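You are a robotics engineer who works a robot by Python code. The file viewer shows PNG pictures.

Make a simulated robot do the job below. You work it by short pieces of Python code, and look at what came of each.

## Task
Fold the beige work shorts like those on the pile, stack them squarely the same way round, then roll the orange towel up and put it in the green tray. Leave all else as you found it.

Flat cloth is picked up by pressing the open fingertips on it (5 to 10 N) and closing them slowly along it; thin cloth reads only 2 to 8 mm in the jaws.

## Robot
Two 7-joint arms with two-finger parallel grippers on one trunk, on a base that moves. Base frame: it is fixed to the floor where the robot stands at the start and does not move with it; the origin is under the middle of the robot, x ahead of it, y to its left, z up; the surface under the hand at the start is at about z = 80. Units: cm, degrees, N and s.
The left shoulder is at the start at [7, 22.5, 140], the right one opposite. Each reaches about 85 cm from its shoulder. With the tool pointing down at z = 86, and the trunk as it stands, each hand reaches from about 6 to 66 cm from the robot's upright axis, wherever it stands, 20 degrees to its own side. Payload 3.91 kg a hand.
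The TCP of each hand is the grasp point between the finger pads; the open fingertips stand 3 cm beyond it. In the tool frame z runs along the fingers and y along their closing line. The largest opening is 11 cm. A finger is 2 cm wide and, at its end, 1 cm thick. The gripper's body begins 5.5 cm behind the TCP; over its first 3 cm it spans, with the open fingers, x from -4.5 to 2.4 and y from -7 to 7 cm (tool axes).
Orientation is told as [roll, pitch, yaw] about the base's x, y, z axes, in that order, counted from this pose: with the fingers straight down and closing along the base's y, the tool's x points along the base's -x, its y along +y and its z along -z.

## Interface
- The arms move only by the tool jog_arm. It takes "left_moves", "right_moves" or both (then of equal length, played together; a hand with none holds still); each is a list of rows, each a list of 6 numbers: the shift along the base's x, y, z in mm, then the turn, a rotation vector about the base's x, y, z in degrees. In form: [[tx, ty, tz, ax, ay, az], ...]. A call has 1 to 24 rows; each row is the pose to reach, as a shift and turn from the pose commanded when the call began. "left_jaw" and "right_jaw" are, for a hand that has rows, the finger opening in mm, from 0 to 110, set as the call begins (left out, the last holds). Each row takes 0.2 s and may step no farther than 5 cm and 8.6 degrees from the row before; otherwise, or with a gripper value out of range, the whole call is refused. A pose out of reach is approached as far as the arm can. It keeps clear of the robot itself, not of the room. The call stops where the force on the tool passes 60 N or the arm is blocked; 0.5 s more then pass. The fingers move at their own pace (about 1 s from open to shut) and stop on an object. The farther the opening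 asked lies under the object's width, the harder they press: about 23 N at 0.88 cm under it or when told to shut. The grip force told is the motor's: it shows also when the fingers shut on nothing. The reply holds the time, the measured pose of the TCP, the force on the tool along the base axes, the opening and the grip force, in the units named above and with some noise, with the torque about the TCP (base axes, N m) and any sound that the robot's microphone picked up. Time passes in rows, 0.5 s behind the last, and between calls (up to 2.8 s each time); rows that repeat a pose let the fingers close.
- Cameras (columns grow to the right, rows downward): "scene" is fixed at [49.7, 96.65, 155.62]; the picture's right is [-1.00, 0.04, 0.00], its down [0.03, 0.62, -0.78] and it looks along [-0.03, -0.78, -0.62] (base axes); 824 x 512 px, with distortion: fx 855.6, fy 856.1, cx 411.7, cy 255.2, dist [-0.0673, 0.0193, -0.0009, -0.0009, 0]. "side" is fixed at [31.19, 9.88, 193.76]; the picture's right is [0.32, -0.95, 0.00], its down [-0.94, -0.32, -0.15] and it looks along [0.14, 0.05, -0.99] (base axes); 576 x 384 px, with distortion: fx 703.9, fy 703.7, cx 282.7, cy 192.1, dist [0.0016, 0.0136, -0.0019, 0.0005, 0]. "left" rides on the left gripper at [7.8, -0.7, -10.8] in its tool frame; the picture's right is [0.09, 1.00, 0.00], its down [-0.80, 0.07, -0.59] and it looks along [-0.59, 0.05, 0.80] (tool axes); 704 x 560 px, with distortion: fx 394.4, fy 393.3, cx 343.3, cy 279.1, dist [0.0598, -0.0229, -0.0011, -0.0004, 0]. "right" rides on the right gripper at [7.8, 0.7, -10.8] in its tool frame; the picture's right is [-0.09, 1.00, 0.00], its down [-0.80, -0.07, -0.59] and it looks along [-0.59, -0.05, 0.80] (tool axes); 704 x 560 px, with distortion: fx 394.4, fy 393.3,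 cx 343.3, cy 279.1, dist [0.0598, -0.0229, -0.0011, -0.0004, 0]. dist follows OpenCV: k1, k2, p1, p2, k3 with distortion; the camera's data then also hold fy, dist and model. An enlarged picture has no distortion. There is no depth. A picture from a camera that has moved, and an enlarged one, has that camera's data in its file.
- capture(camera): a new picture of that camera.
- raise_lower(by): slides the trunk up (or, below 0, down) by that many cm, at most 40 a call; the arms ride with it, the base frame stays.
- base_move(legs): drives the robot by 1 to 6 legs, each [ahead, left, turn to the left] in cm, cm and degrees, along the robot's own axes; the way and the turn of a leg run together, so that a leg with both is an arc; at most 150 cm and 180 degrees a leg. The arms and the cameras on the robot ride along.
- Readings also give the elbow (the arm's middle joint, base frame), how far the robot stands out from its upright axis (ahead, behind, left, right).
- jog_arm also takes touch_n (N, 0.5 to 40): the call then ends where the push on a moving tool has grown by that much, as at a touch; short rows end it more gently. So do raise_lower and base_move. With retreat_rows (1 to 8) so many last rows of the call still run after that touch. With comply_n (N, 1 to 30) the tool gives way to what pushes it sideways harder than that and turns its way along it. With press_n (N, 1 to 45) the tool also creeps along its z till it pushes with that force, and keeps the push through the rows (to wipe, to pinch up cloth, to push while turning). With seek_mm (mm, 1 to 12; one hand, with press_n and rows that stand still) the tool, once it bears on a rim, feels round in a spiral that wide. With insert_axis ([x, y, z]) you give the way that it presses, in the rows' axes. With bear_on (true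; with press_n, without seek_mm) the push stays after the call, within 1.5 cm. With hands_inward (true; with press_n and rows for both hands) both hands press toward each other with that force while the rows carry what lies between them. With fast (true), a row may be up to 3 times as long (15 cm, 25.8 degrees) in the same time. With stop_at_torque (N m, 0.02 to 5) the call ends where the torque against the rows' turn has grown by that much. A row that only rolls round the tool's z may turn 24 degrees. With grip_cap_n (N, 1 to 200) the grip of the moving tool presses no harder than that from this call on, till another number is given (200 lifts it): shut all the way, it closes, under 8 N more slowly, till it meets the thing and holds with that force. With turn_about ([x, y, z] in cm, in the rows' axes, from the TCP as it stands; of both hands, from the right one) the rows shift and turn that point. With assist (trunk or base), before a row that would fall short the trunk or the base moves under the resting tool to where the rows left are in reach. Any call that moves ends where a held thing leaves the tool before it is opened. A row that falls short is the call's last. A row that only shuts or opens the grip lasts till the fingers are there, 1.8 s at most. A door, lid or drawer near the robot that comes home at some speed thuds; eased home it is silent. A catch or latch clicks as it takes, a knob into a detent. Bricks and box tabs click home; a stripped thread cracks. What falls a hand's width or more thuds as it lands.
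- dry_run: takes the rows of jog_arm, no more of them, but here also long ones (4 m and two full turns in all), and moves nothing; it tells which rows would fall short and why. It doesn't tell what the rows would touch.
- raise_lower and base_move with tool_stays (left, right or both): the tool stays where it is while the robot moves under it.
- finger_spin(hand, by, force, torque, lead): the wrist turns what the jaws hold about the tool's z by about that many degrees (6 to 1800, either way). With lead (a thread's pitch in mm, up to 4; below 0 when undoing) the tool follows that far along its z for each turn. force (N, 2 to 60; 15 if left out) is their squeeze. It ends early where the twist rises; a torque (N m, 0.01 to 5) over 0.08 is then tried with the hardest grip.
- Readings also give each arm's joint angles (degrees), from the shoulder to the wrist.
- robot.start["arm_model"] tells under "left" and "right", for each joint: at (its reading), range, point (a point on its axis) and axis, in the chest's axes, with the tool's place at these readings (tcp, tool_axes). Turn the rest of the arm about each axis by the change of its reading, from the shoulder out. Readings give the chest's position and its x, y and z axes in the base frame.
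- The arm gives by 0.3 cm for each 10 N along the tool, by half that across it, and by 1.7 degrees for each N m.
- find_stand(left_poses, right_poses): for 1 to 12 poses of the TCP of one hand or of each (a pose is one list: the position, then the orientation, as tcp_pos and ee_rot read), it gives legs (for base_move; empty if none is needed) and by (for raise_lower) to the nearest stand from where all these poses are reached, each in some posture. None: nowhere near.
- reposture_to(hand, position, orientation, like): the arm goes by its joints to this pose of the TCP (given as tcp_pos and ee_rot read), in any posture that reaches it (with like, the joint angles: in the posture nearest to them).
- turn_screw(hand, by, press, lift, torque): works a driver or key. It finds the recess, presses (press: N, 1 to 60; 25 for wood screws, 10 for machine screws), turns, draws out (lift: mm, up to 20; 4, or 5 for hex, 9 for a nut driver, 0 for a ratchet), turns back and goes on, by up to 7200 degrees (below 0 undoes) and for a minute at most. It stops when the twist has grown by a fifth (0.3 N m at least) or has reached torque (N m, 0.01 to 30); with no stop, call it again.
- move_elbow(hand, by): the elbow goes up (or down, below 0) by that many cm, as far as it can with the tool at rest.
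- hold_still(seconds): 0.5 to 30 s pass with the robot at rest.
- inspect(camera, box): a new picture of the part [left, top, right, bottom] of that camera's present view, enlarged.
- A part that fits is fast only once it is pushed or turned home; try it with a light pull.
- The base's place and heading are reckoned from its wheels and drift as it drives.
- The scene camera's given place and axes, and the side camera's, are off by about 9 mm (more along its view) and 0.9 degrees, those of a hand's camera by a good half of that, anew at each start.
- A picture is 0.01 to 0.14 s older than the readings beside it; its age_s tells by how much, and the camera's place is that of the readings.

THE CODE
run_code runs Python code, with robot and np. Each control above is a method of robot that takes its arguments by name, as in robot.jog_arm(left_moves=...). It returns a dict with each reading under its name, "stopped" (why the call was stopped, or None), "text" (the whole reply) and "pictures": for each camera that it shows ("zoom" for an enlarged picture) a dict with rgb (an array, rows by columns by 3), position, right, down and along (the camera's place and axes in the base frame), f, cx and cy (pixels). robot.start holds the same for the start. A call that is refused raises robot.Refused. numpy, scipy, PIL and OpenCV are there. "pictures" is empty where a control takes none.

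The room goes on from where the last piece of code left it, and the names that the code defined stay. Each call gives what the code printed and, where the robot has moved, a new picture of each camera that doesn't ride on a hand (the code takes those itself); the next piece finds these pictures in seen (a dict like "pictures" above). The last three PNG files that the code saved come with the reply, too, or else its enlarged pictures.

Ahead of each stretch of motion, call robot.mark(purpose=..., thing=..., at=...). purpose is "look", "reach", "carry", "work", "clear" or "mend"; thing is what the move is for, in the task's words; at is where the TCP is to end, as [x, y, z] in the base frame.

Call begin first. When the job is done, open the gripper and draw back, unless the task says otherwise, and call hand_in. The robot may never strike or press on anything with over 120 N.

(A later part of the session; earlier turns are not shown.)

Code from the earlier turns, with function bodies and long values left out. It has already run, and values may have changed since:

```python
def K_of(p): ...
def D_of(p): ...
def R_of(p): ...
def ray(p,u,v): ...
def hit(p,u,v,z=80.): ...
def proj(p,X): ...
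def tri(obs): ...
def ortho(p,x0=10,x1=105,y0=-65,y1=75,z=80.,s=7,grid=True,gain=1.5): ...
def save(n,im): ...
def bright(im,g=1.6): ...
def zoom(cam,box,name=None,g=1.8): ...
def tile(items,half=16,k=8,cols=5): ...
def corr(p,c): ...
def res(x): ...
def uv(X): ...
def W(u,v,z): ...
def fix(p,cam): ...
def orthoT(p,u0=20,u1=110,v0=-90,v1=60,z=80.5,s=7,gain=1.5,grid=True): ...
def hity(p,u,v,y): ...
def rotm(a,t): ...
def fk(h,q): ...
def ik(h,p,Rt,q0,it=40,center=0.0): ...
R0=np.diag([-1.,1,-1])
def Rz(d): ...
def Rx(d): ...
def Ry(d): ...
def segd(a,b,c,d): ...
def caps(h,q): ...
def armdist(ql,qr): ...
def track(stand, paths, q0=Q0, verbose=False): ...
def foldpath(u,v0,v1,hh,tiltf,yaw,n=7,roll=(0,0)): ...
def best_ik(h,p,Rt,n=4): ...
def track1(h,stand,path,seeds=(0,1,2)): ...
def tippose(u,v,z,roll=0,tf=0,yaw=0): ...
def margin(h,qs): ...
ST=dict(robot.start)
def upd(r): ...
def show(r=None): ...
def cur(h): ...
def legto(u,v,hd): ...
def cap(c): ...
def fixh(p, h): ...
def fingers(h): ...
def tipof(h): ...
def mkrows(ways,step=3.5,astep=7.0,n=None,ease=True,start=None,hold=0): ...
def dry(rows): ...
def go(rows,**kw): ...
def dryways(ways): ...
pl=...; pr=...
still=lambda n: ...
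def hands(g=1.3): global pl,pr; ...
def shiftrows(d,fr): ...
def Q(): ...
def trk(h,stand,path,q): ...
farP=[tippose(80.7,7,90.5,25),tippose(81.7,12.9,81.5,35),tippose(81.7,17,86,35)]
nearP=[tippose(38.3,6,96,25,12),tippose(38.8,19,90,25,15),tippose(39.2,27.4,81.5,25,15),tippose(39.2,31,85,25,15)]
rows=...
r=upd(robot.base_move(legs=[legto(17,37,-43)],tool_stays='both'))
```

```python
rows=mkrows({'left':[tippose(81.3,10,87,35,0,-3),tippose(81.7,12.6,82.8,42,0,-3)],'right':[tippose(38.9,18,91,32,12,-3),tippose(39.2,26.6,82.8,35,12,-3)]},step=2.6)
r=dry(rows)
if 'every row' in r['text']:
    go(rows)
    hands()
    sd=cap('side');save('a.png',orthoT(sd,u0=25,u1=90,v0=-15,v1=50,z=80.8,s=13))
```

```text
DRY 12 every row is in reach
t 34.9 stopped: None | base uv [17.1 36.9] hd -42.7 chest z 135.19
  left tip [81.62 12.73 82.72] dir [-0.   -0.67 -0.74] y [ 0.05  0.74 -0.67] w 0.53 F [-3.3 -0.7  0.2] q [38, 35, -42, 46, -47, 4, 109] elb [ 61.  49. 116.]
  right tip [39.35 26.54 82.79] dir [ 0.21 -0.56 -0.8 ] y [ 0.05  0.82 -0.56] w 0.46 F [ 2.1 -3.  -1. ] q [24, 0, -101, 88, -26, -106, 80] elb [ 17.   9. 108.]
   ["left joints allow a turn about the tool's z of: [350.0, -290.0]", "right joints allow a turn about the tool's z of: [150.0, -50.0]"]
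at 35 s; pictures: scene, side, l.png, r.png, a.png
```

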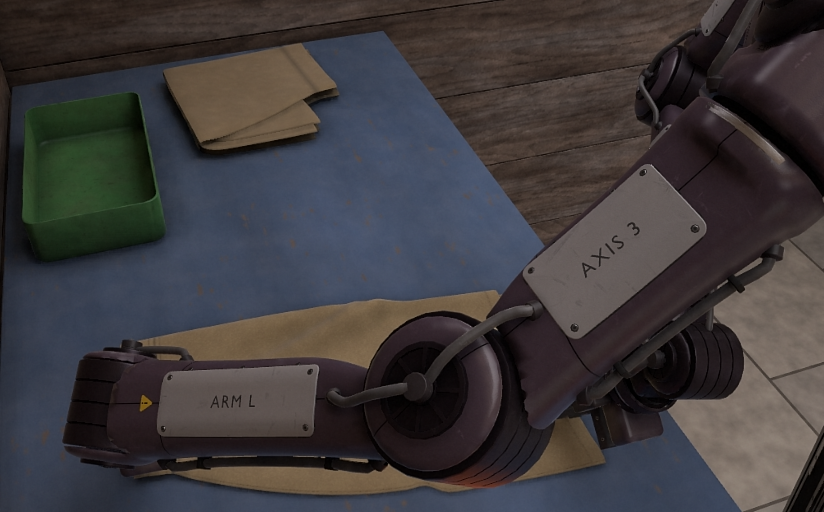

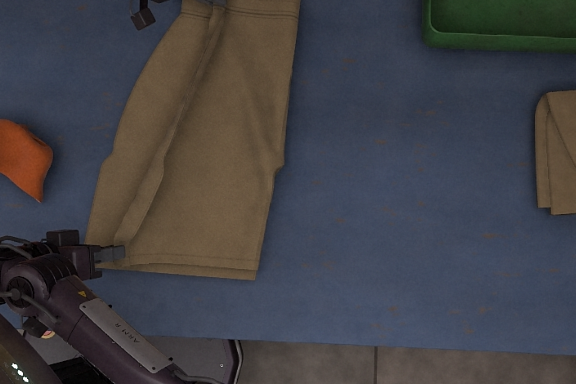

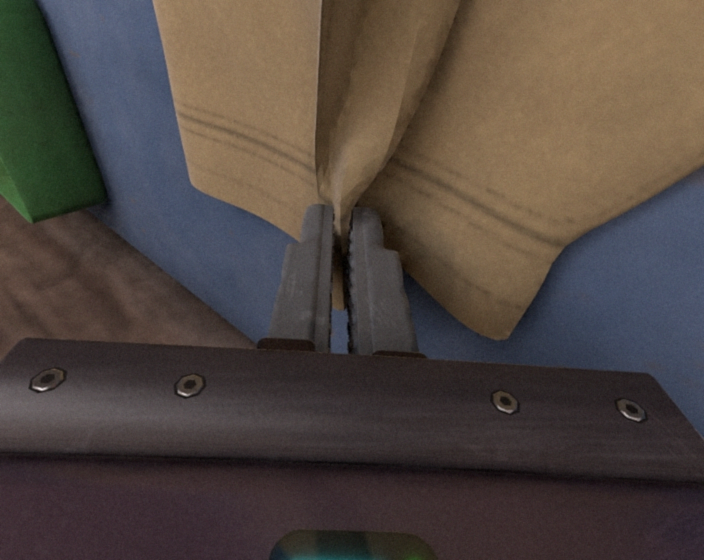

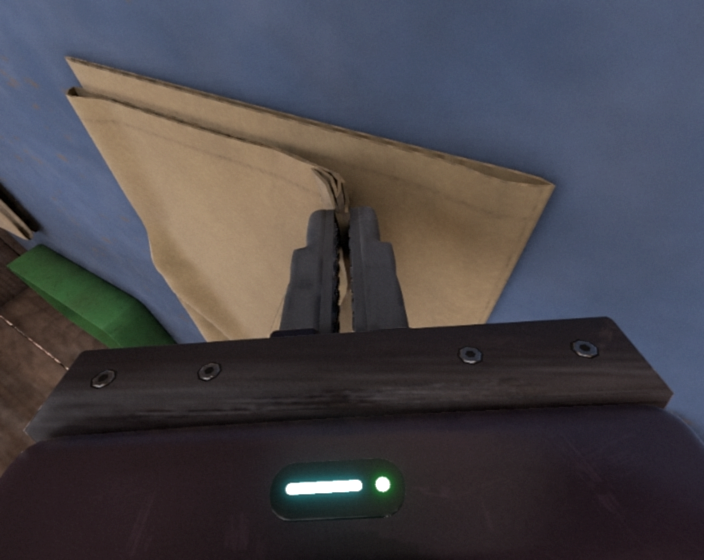

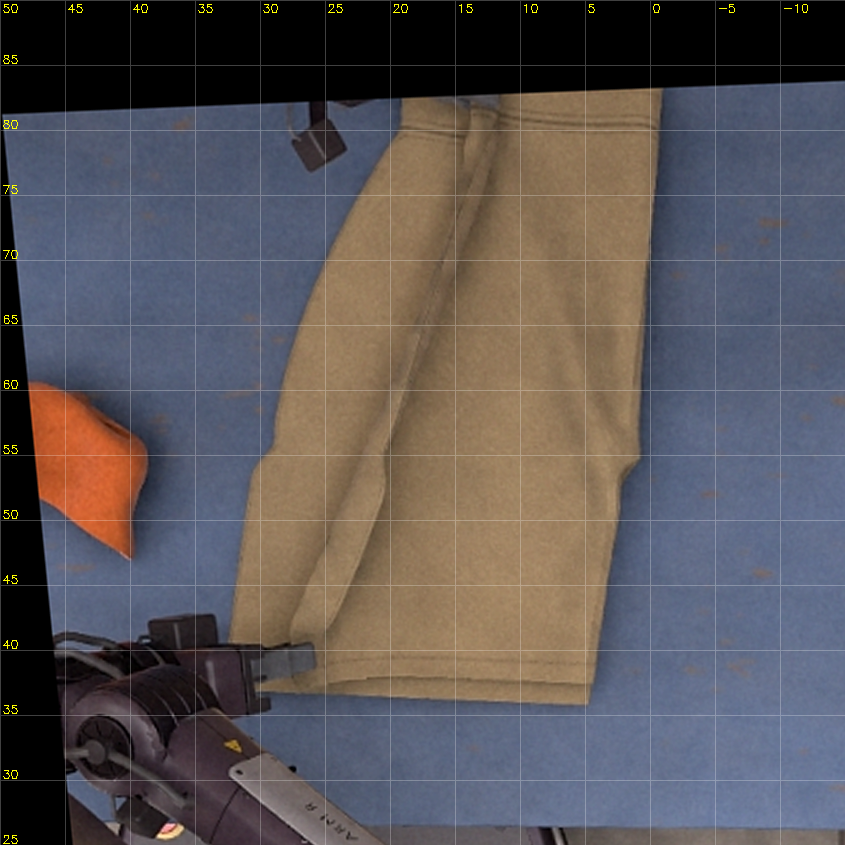

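```python
rows=mkrows({'left':[tippose(80.7,13.2,82.6,52,0,-3)],'right':[tippose(38.0,27.2,82.6,46,14,-3)]},step=2.0,astep=5)
r=dry(rows)
dryways({'left':[tippose(80.7,13.2,82.6,52,0,-3),tippose(80.7,20,83.5,50,0,-3),tippose(80.7,22,90,30,0,-3)],'right':[tippose(38.0,27.2,82.6,46,14,-3),tippose(38.5,33,83.5,35,20,-3),tippose(40,32,90,15,20,-3)]})
```

```text
DRY 4 every row is in reach
DRY right hand would fall short: row 2 (row 2: the arm would meet the robot's body; short by 5.3 cm and 12.0 degrees; another posture of the arm reaches the last pose; with assist the robot looks for a place from which the rows are in reach)
at 35 s; pictures: scene, side
```

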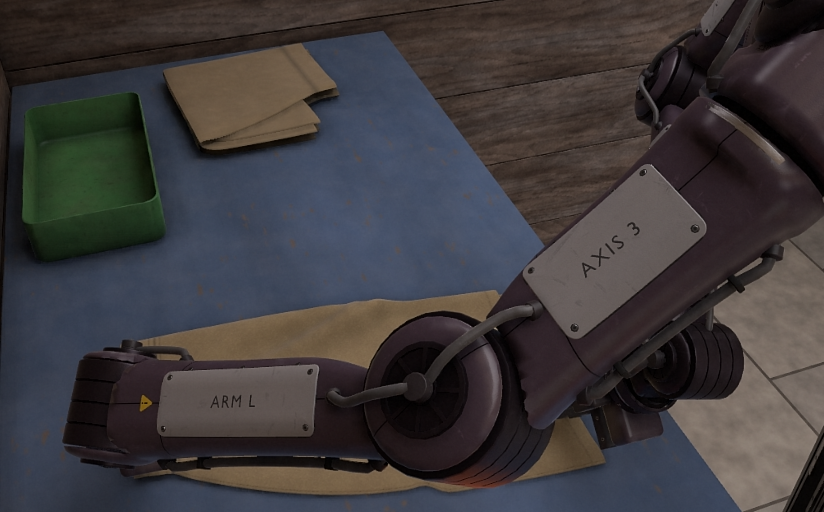

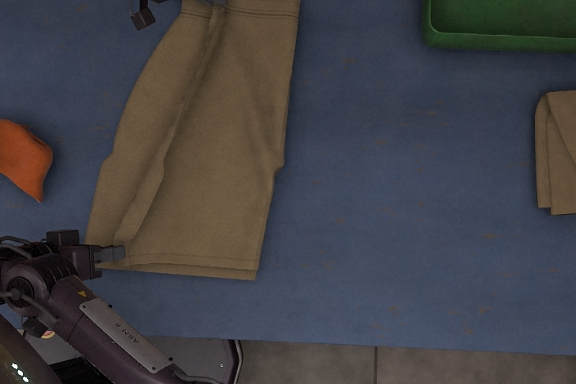

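```python
go(rows)
rows=mkrows({'left':[tippose(80.7,14,82.9,52,0,-3),tippose(80.7,20,83.5,45,0,-3),tippose(79,22,89,25,0,-3)],'right':[tippose(38.0,28,82.9,42,14,-3),tippose(38.5,33.5,83.5,15,20,-3),tippose(39,34,88,0,20,-3)]},step=2.0)
dry(rows)
hands()
```

```text
t 36.1 stopped: None | base uv [17.1 36.9] hd -42.7 chest z 135.2
  left tip [80.71 13.18 82.66] dir [ 0.   -0.79 -0.62] y [ 0.05  0.62 -0.79] w 0.53 F [-2.7  0.9 -0.1] q [31, 36, -38, 48, -42, 13, 106] elb [ 59.  51. 115.]
  right tip [38.01 27.21 82.58] dir [ 0.24 -0.7  -0.67] y [ 0.05  0.7  -0.71] w 0.46 F [ 4.9 -4.4 -1.4] q [24, -6, -109, 79, -25, -114, 83] elb [ 19.  12. 108.]
   ["left joints allow a turn about the tool's z of: [360.0, -290.0]", "right joints allow a turn about the tool's z of: [70.0, -10.0]"]
DRY 10 every row is in reach
at 36 s; pictures: scene, side, l.png, r.png
```

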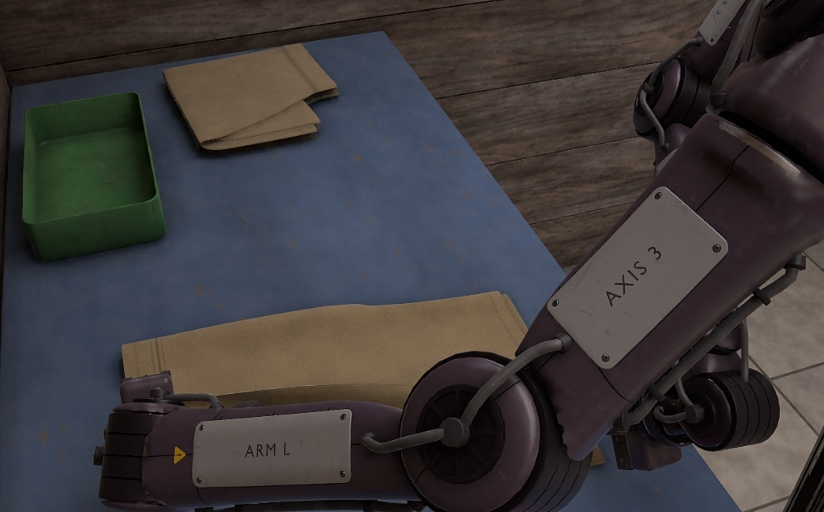

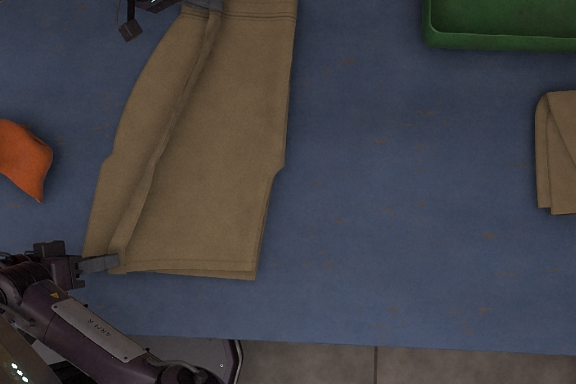

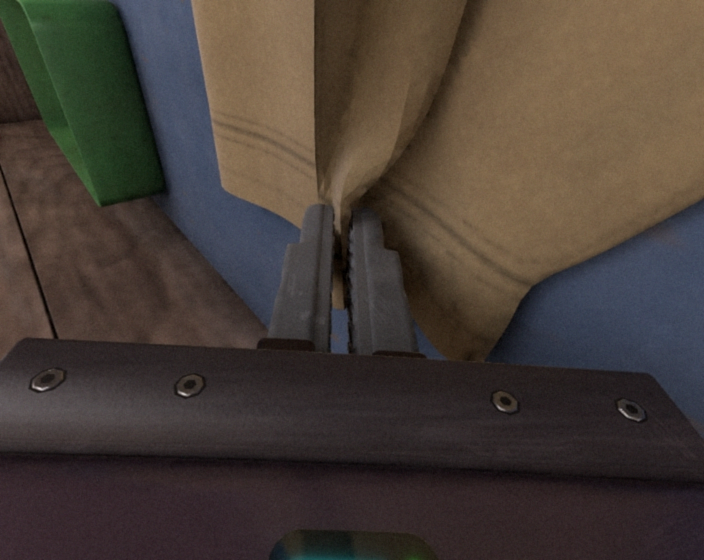

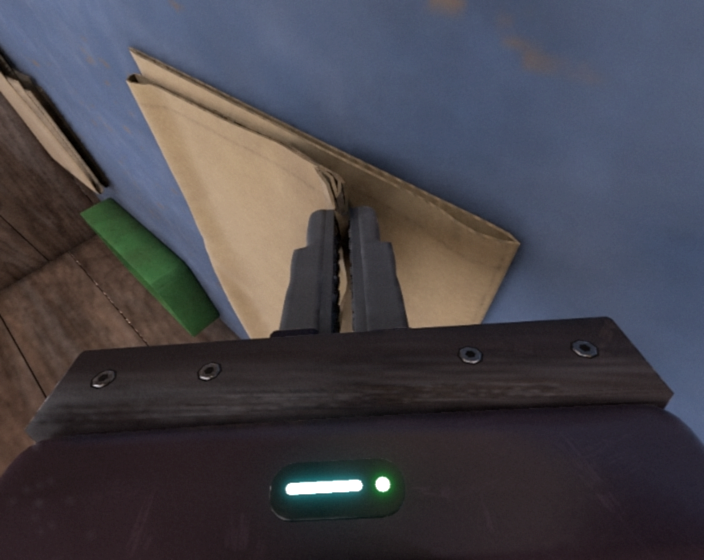

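```python
robot.mark(purpose='clear',thing='beige work shorts',at=list(W(79,23,92)))
rows={k:still(3)+v for k,v in rows.items()}
go(rows,left_jaw=26,right_jaw=26)
hands()
sd=cap('side');save('a.png',orthoT(sd,u0=25,u1=90,v0=-15,v1=50,z=80.8,s=13))
```

```text
t 41.7 stopped: None | base uv [17.1 36.9] hd -42.7 chest z 135.19
  left tip [79.   21.87 89.08] dir [ 0.   -0.42 -0.91] y [ 0.05  0.91 -0.42] w 2.62 F [0.9 0.1 1. ] q [31, 51, -36, 76, -64, -15, 129] elb [ 61.  57. 119.]
  right tip [38.84 34.09 88.06] dir [ 0.34  0.   -0.94] y [0.05 1.   0.02] w 2.55 F [-1.1 -0.4 -1.7] q [18, 14, -90, 112, -27, -84, 79] elb [ 10.   6. 107.]
   ["left joints allow a turn about the tool's z of: [340.0, -70.0]", "right joints allow a turn about the tool's z of: [220.0, -160.0]"]
at 42 s; pictures: scene, side, l.png, r.png, a.png
```

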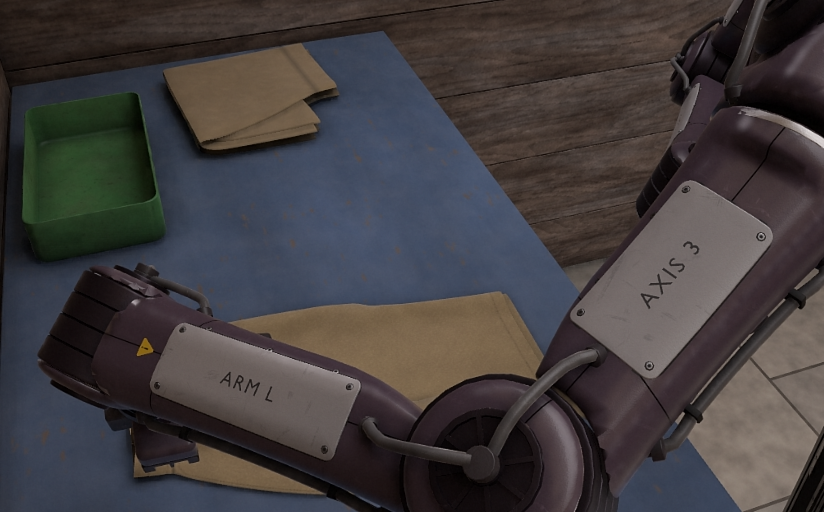

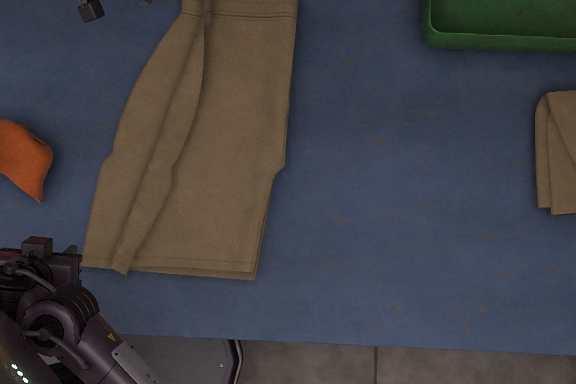

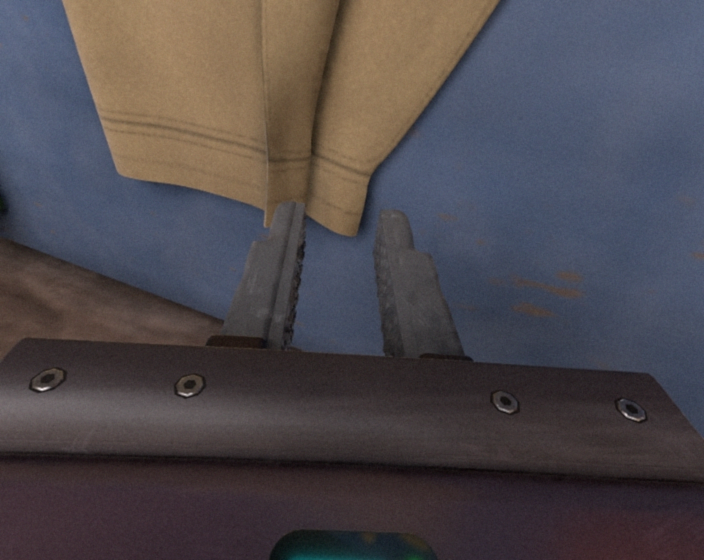

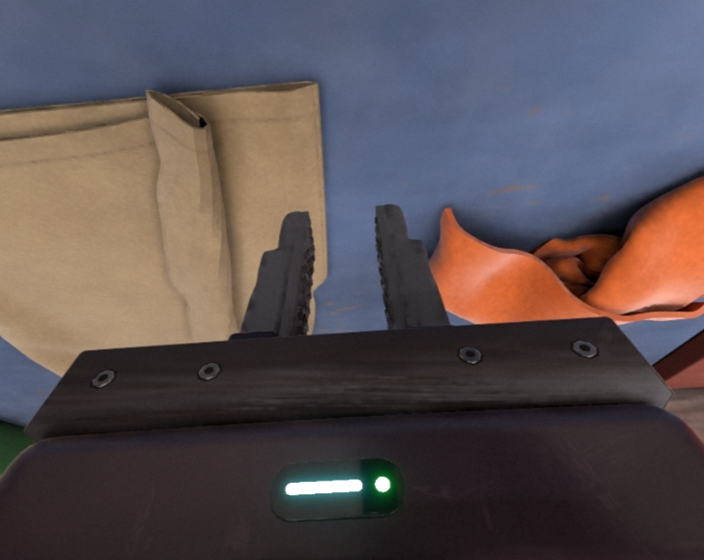

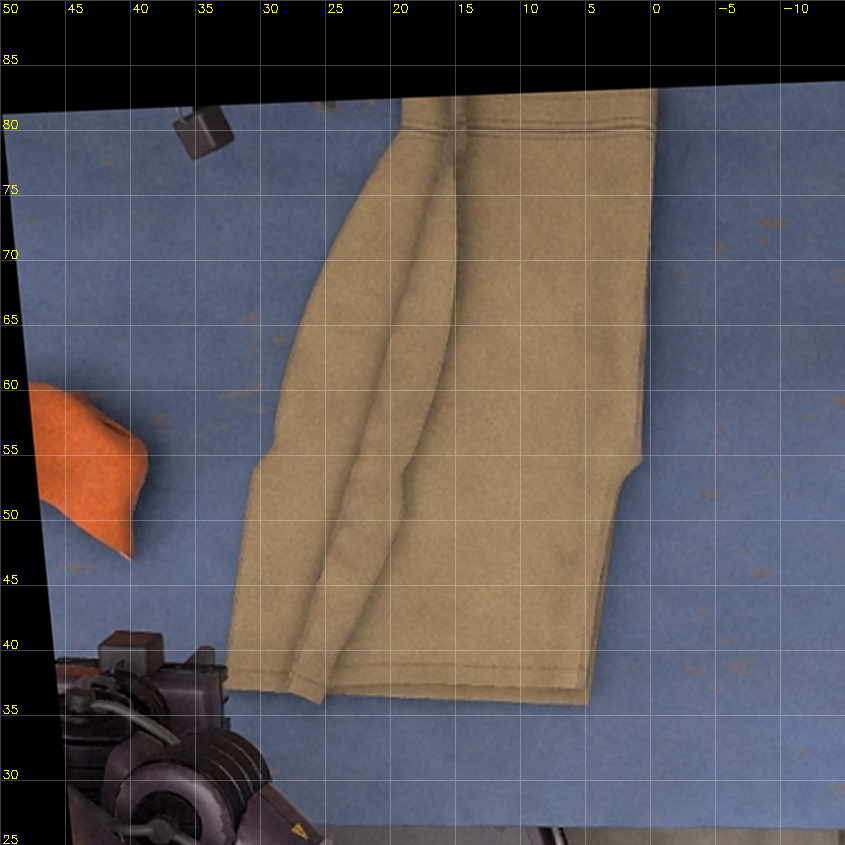

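```python
for n,o in {'flap hem corner':[(sd,126.5,275),(pr,147,90)],'flap fold hem':[(sd,110,267),(pr,203,121)],'Lout':[(sd,80,266),(pr,318,82)],'notch':[(sd,171,165),(pr,187,303)]}.items():
    X,e=tri(o);print(n,uv(X).round(1),np.round(e,2))
sc=cap('scene')
for n,o in {'WL':[(sc,134,477),(pl,357,235)],'band left':[(sd,181,12),(pl,371,175)],'band fold':[(sd,296,17),(pl,103,125)],'band flap':[(sd,205,12),(pl,266,160)]}.items():
    X,e=tri(o);print(n,uv(X).round(1),np.round(e,2))
zoom('side',[70,100,250,290],'a.png',2.2)
save('b.png',orthoT(pr,u0=30,u1=100,v0=10,v1=100,z=81,s=10,gain=1.2))
save('c.png',orthoT(pl,u0=65,u1=95,v0=-5,v1=40,z=80.8,s=20,gain=1.5))
```

```text
flap hem corner [36.  25.5 79.9] [0.2 0.2]
flap fold hem [37.1 28.  81.3] [0.21 0.21]
Lout [37.2 33.5 79.2] [0.36 0.36]
notch [53.9 19.2 80.8] [0. 0.]
WL [84.3 19.1 80.6] [0.23 0.23]
band left [80.7 19.3 79.2] [0.2 0.2]
band fold [80.  -0.3 81.7] [0.23 0.23]
band flap [79.2 14.7 83.7] [0.05 0.05]
at 42 s; pictures: a.png, b.png, c.png
```

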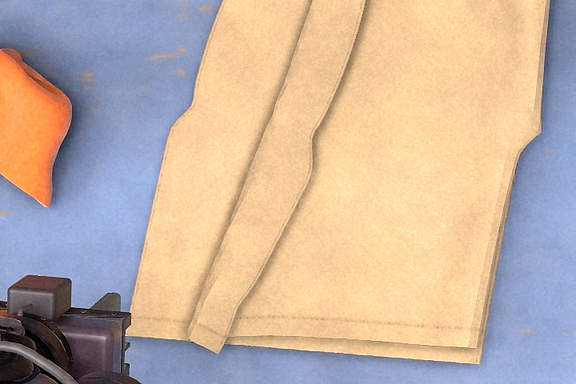

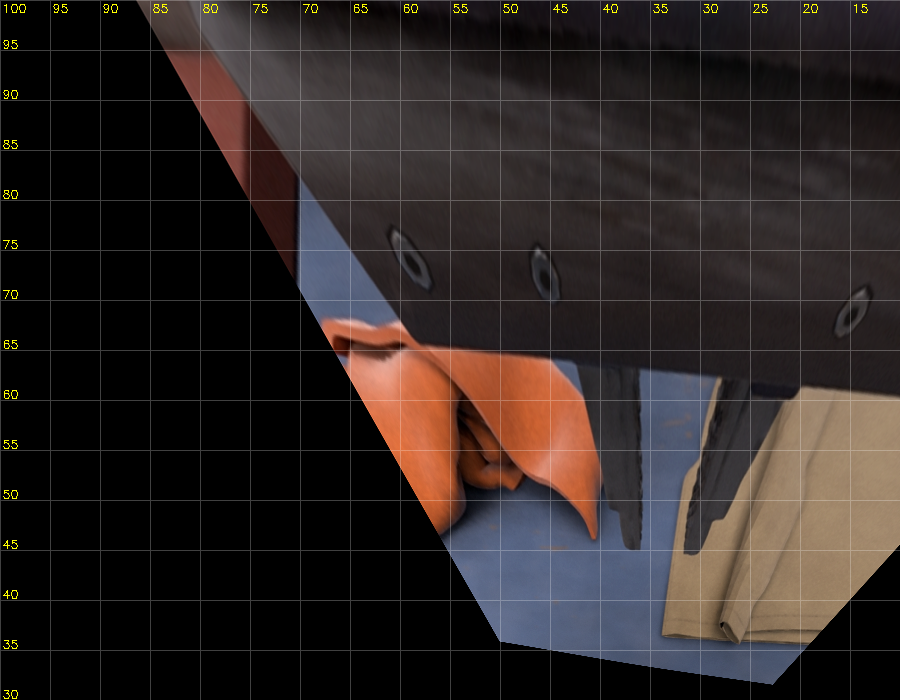

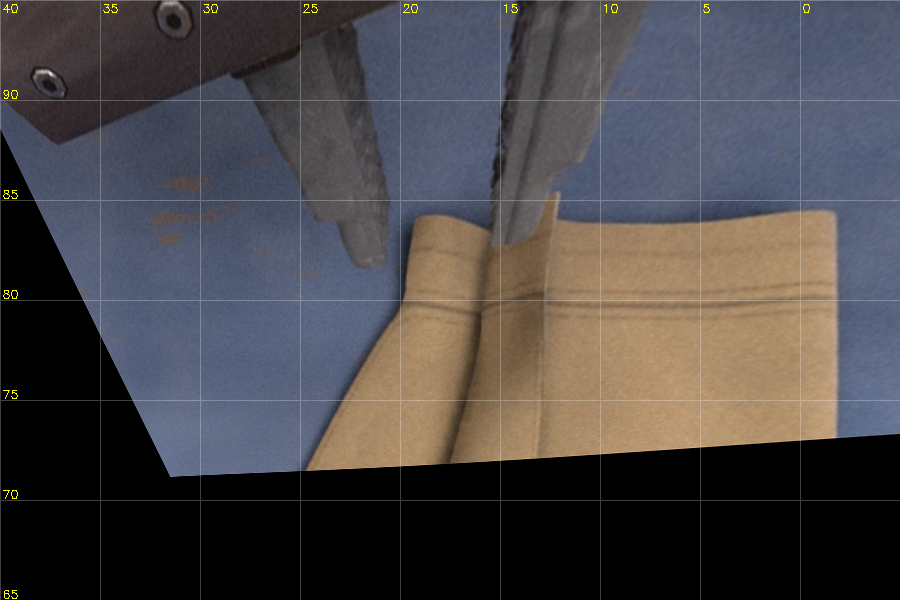

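```python
rowsA=mkrows({'left':[tippose(80,13,86.5,8,0,-10),tippose(80,10.5,81.6,0,0,-15)],'right':[tippose(40,22,91,0,12,0),tippose(42,6,92,0,0,0)]},step=3.5)
dry(rowsA)
plough=[tippose(73,15.3,81.4,0,0,-15),tippose(66,20.5,82,0,0,-15),tippose(55,25.5,82.1,0,0,-15),tippose(46,29.5,82.3,0,0,-15)]
dryways({'left':[tippose(80,10.5,81.6,0,0,-15)]+plough,'right':[tippose(42,6,92,0,0,0)]*5})
```

```text
DRY 10 every row is in reach
DRY every row is in reach
at 42 s; pictures: scene, side
```

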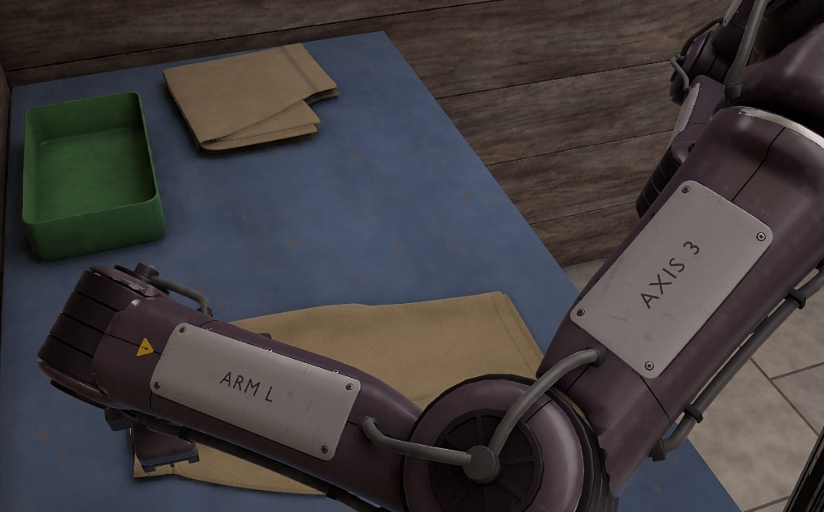

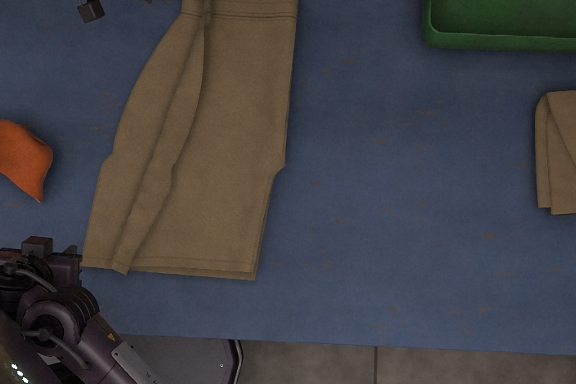

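```python
robot.mark(purpose='mend',thing='beige work shorts',at=list(W(46,29.5,85.3)))
go(rowsA,left_jaw=0,right_jaw=50)
hands()
```

```text
t 45.9 stopped: None | base uv [17.1 36.9] hd -42.7 chest z 135.28
  left tip [80.2  10.29 81.44] dir [-0. -0. -1.] y [ 0.26  0.97 -0.01] w 0.0 F [-0.7  0.5  0.7] q [60, 5, -17, 4, -34, -58, 61] elb [ 59.  32. 122.]
  right tip [41.98  5.97 91.97] dir [ 0.01  0.   -1.  ] y [-0.01  1.    0.  ] w 4.97 F [-1.2  1.5 -0.8] q [82, 24, -107, 103, -71, -12, 126] elb [ 20. -11. 131.]
   ["left joints allow a turn about the tool's z of: [230.0, -110.0]", "right joints allow a turn about the tool's z of: [50.0, -320.0]"]
at 46 s; pictures: scene, side, l.png, r.png
```

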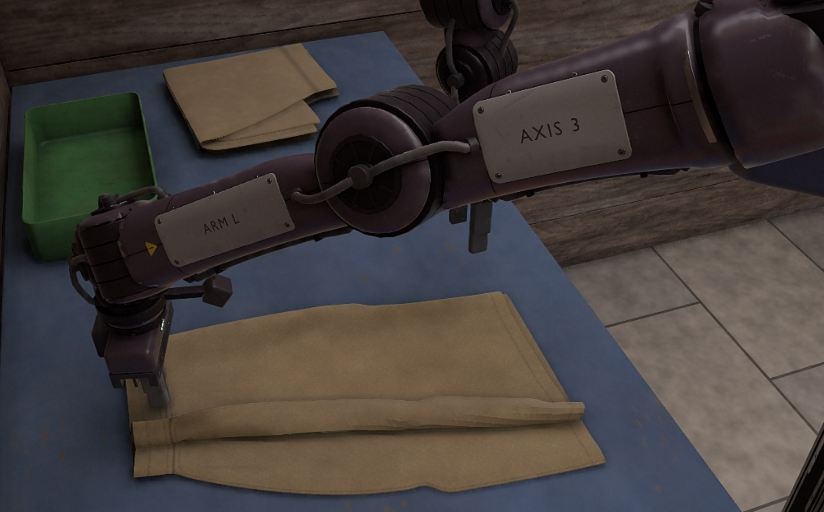

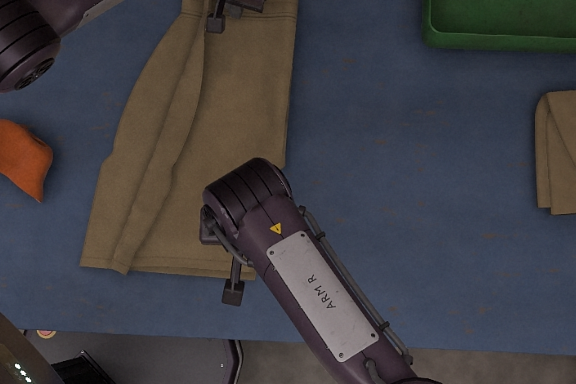

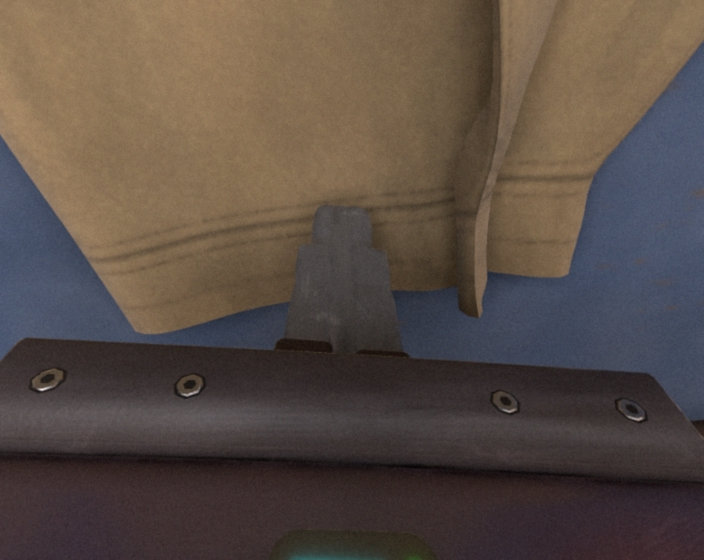

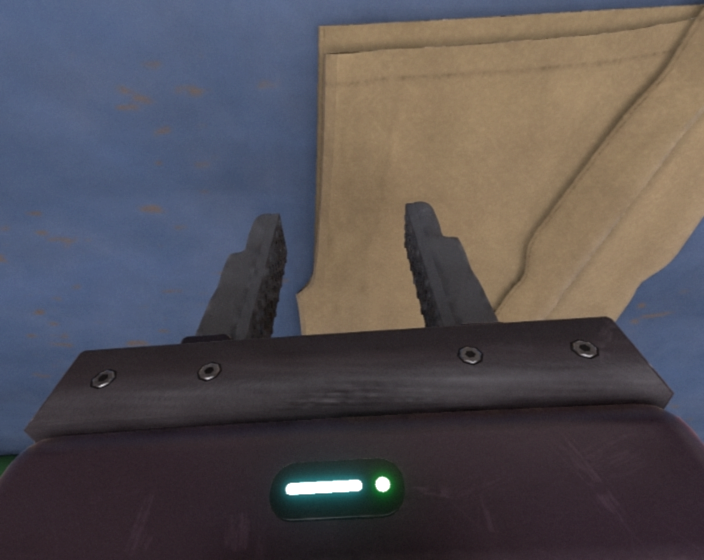

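```python
rows=mkrows({'left':plough},step=2.2)
r=dry(rows)
if 'every row' in r['text']:
    go(rows);hands()
```

```text
DRY 20 every row is in reach
t 50.9 stopped: None | base uv [17.1 36.9] hd -42.7 chest z 135.21
  left tip [45.82 29.7  82.45] dir [ 0.01  0.   -1.  ] y [0.26 0.97 0.  ] w 0.0 F [-0.1 -0.8  0.4] q [21, 44, -65, 114, -79, -53, 171] elb [ 57.  57. 114.]
  right tip [42.01  5.98 91.98] dir [ 0.01  0.   -1.  ] y [-0.01  1.    0.  ] w 4.97 F [0.3 0.3 0.4] q [82, 24, -107, 103, -71, -12, 126] elb [ 21. -11. 131.]
   ["left joints allow a turn about the tool's z of: [360.0, 0.0]"]
at 51 s; pictures: scene, side, l.png, r.png
```

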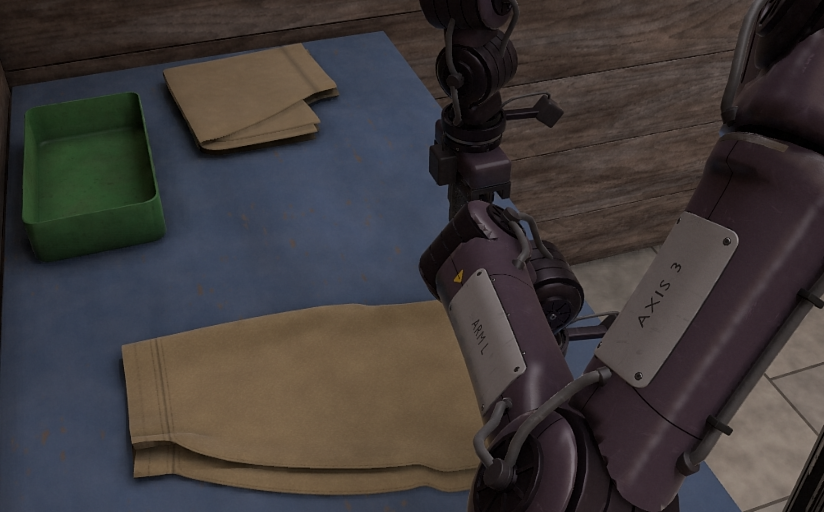

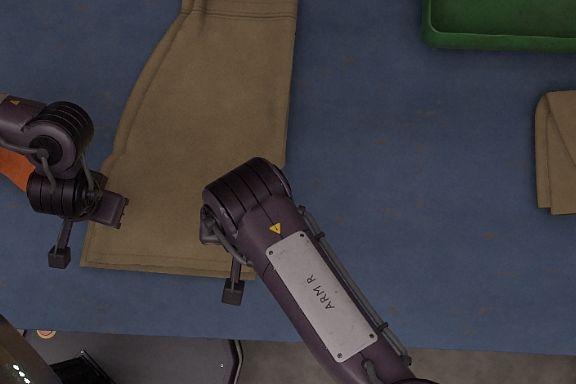

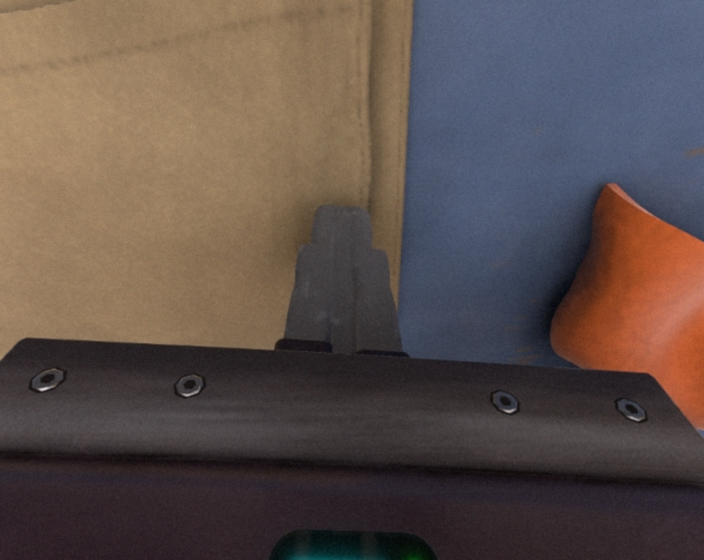

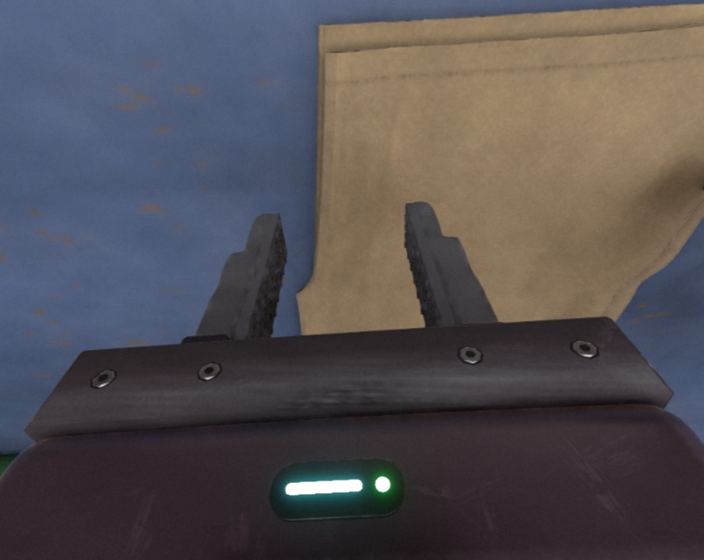

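```python
def pose2(u,v,z,side=0,tf=0,yaw=0,rot=0):
    # side: lean of the top toward +v ; tf: lean of the top toward the robot ; rot: turn of the whole about z
    Rt=Rz(rot)@Ry(-tf)@Rx(-side)@Rz(yaw)@R0
    return (np.array([u,v,z])-3*Rt[:,2],Rt)
def standnow():
    x,y,hd=ST['robot x, y, heading'];a=uv([x,y]);return (a[0],a[1],hd-16.5,ST['chest position'][2])
def relto(pose,st_new,st_old=None):
    # pose wanted after the base has gone to st_new -> pose to take now
    so=st_old or standnow();Rr=Rz(so[2]-st_new[2])
    return (Rr@(pose[0]-[st_new[0],st_new[1],0])+[so[0],so[1],0],Rr@pose[1])
LP=[pose2(81,15,87,10,0,-90,-3),pose2(81,15,80.3,10,0,-90,-3),pose2(68,15.6,97,10,25,-90,-3)]
RP=[pose2(80.5,3,87,-10,0,90,-3),pose2(80.5,3,80.3,-10,0,90,-3),pose2(67.5,3.6,97,-10,25,90,-3)]
LP2=[pose2(48,16.5,97,10,25,-90,-3),pose2(36.5,17.2,82.5,10,45,-90,-3),pose2(29,17.2,82,10,10,-90,-3)]
RP2=[pose2(47.5,4.5,97,-10,25,90,-3),pose2(36,5.2,82.5,-10,45,90,-3),pose2(28.5,5.2,82,-10,10,90,-3)]
NS=(22,9.5,-3,135.2)
pre={'left':[pose2(50,28,90,0,0,-30),relto(LP[0],NS)],'right':[pose2(48,2,92,0,0,10),relto(RP[0],NS)]}
print(pre['left'][1][0],pre['right'][1][0])
rows=mkrows(pre,step=4);dry(rows)
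dryways({'left':[pre['left'][0]]+[relto(p,NS) for p in LP]+[relto(p,(2,10.5,-3)) for p in LP2],'right':[pre['right'][0]]+[relto(p,NS) for p in RP]+[relto(p,(2,10.5,-3)) for p in RP2]})
```

```text
[66.40158325  3.80783254 89.95442326] [57.64510252 -5.87127769 89.95442326]
DRY 19 left hand would fall short: row 2 (row 2: joint 5, 7 at its end (1 is at the shoulder); short by 3.5 cm and 5.0 degrees; another posture of the arm reaches the last pose; with assist the robot looks for a place from which the rows are in reach)
DRY every row is in reach
at 51 s; pictures: scene, side
```

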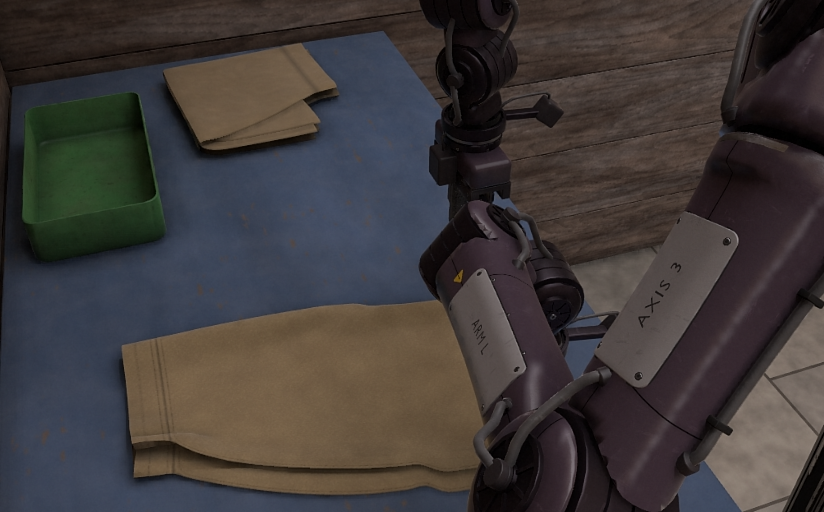

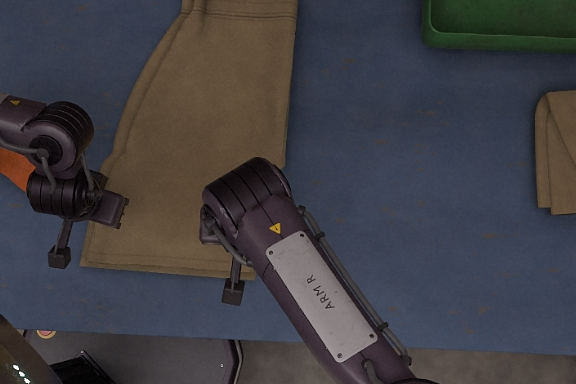

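```python
pre={'left':[pose2(53,23,87,2,0,-48),relto(LP[0],NS)],'right':[pose2(48,2,91,-2,0,15),relto(RP[0],NS)]}
rows=mkrows(pre,step=4,astep=7.5);r=dry(rows)
if 'every row' in r['text']:
    robot.mark(purpose='reach',thing='beige work shorts',at=list(W(81,15,83.3)))
    go(rows,left_jaw=50,right_jaw=50)
    r=upd(robot.base_move(legs=[legto(*NS[:3])]));show(r)
    hands()
    sc=cap('scene');sd=cap('side')
    save('a.png',np.hstack([orthoT(pl,68,92,-6,26,z=80.8,s=16,gain=1.4),orthoT(pr,68,92,-6,26,z=80.8,s=16,gain=1.4)]))
```

```text
DRY 18 every row is in reach
t 55.7 stopped: None | base uv [17.1 36.9] hd -42.7 chest z 135.22
  left tip [66.08  3.43 86.95] dir [-0.12 -0.13 -0.98] y [ 0.74 -0.68  0.  ] w 5.04 F [-0.2  0.8 -0.8] q [72, 14, -97, 49, -64, 3, 35] elb [ 62.  34. 126.]
  right tip [57.98 -5.39 86.98] dir [ 0.12  0.13 -0.99] y [-0.73  0.68  0.  ] w 4.97 F [ 0.6  0.3 -0.5] q [80, 4, -118, 48, -53, 17, 52] elb [ 28.  -5. 129.]
   ["left joints allow a turn about the tool's z of: [240.0, -250.0]", "right joints allow a turn about the tool's z of: [220.0, -240.0]"]
t 58.6 stopped: None | base uv [21.9 10.4] hd -2.9 chest z 135.22
  left tip [80.67 16.04 86.95] dir [-0.01 -0.17 -0.98] y [ 1.   -0.05  0.  ] w 5.04 F [-0.7  0.3  1.6] q [72, 15, -97, 50, -64, 2, 35] elb [ 58.  37. 126.]
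  right tip [80.2   4.03 86.92] dir [ 0.01  0.17 -0.99] y [-1.    0.06  0.  ] w 4.97 F [-0.2 -0.5 -0.8] q [80, 4, -118, 48, -53, 17, 52] elb [ 57. -14. 129.]
at 59 s; pictures: scene, side, l.png, r.png, a.png
```

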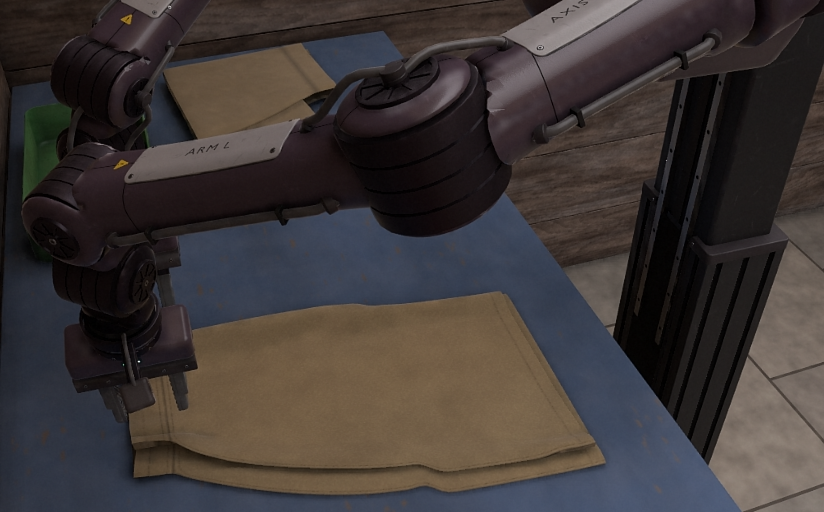

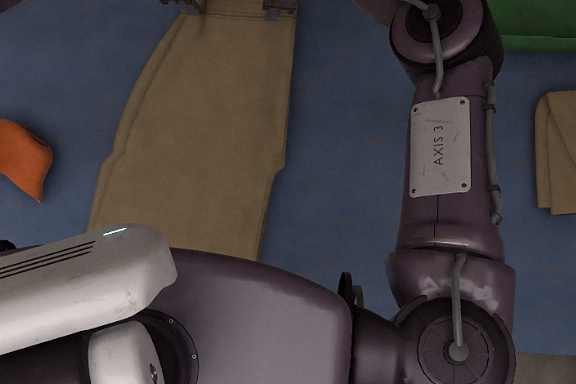

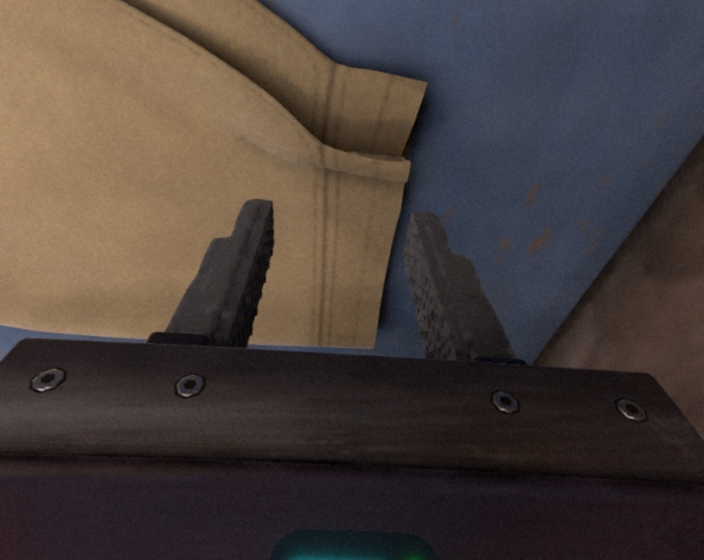

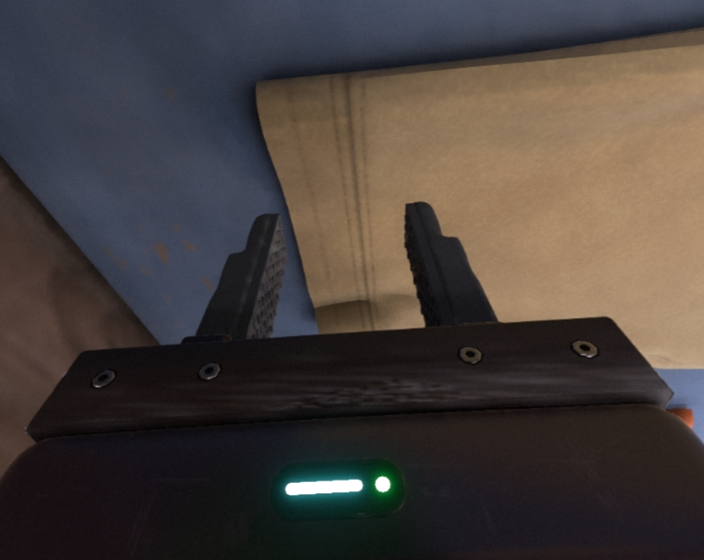

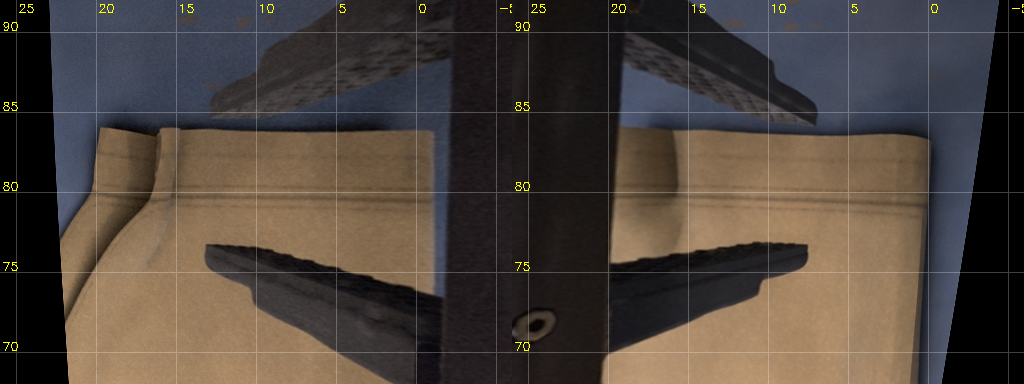

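```python
rows=mkrows({'left':[pose2(80.7,15.4,81.3,10,0,-90,-3)],'right':[pose2(80.3,3.2,81.3,-10,0,90,-3)]},step=1.6)
r=dry(rows)
if 'every row' in r['text']:
    go(rows)
    r=upd(robot.jog_arm(left_moves=still(6),right_moves=still(6),press_n=8));show(r)
    hands()
```

```text
DRY 6 every row is in reach
t 60.8 stopped: None | base uv [21.9 10.3] hd -2.9 chest z 135.22
  left tip [80.76 15.4  81.36] dir [-0.01 -0.18 -0.98] y [ 1.   -0.06 -0.  ] w 5.04 F [-0.  -0.5  1.7] q [67, 6, -101, 34, -59, 6, 29] elb [ 57.  32. 123.]
  right tip [80.37  3.16 81.34] dir [ 0.01  0.17 -0.99] y [-1.    0.05  0.  ] w 4.97 F [0.5 0.6 0.8] q [72, -2, -123, 33, -49, 22, 47] elb [ 56. -11. 125.]
   ["left joints allow a turn about the tool's z of: [240.0, -250.0]", "right joints allow a turn about the tool's z of: [170.0, -240.0]"]
t 62.2 stopped: None | base uv [21.9 10.3] hd -2.9 chest z 135.24
  left tip [80.77 15.27 80.78] dir [-0.   -0.18 -0.98] y [ 1.   -0.05  0.01] w 5.04 F [0.1 1.5 8.2] q [66, 4, -101, 30, -58, 7, 28] elb [ 57.  31. 123.]
  right tip [80.35  3.29 80.58] dir [ 0.    0.17 -0.99] y [-1.    0.05  0.  ] w 4.97 F [-0.2 -0.8  8.8] q [70, -5, -125, 27, -48, 25, 46] elb [ 55. -10. 124.]
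   ["left joints allow a turn about the tool's z of: [240.0, -250.0]", "right joints allow a turn about the tool's z of: [140.0, -240.0]"]
at 62 s; pictures: scene, side, l.png, r.png
```

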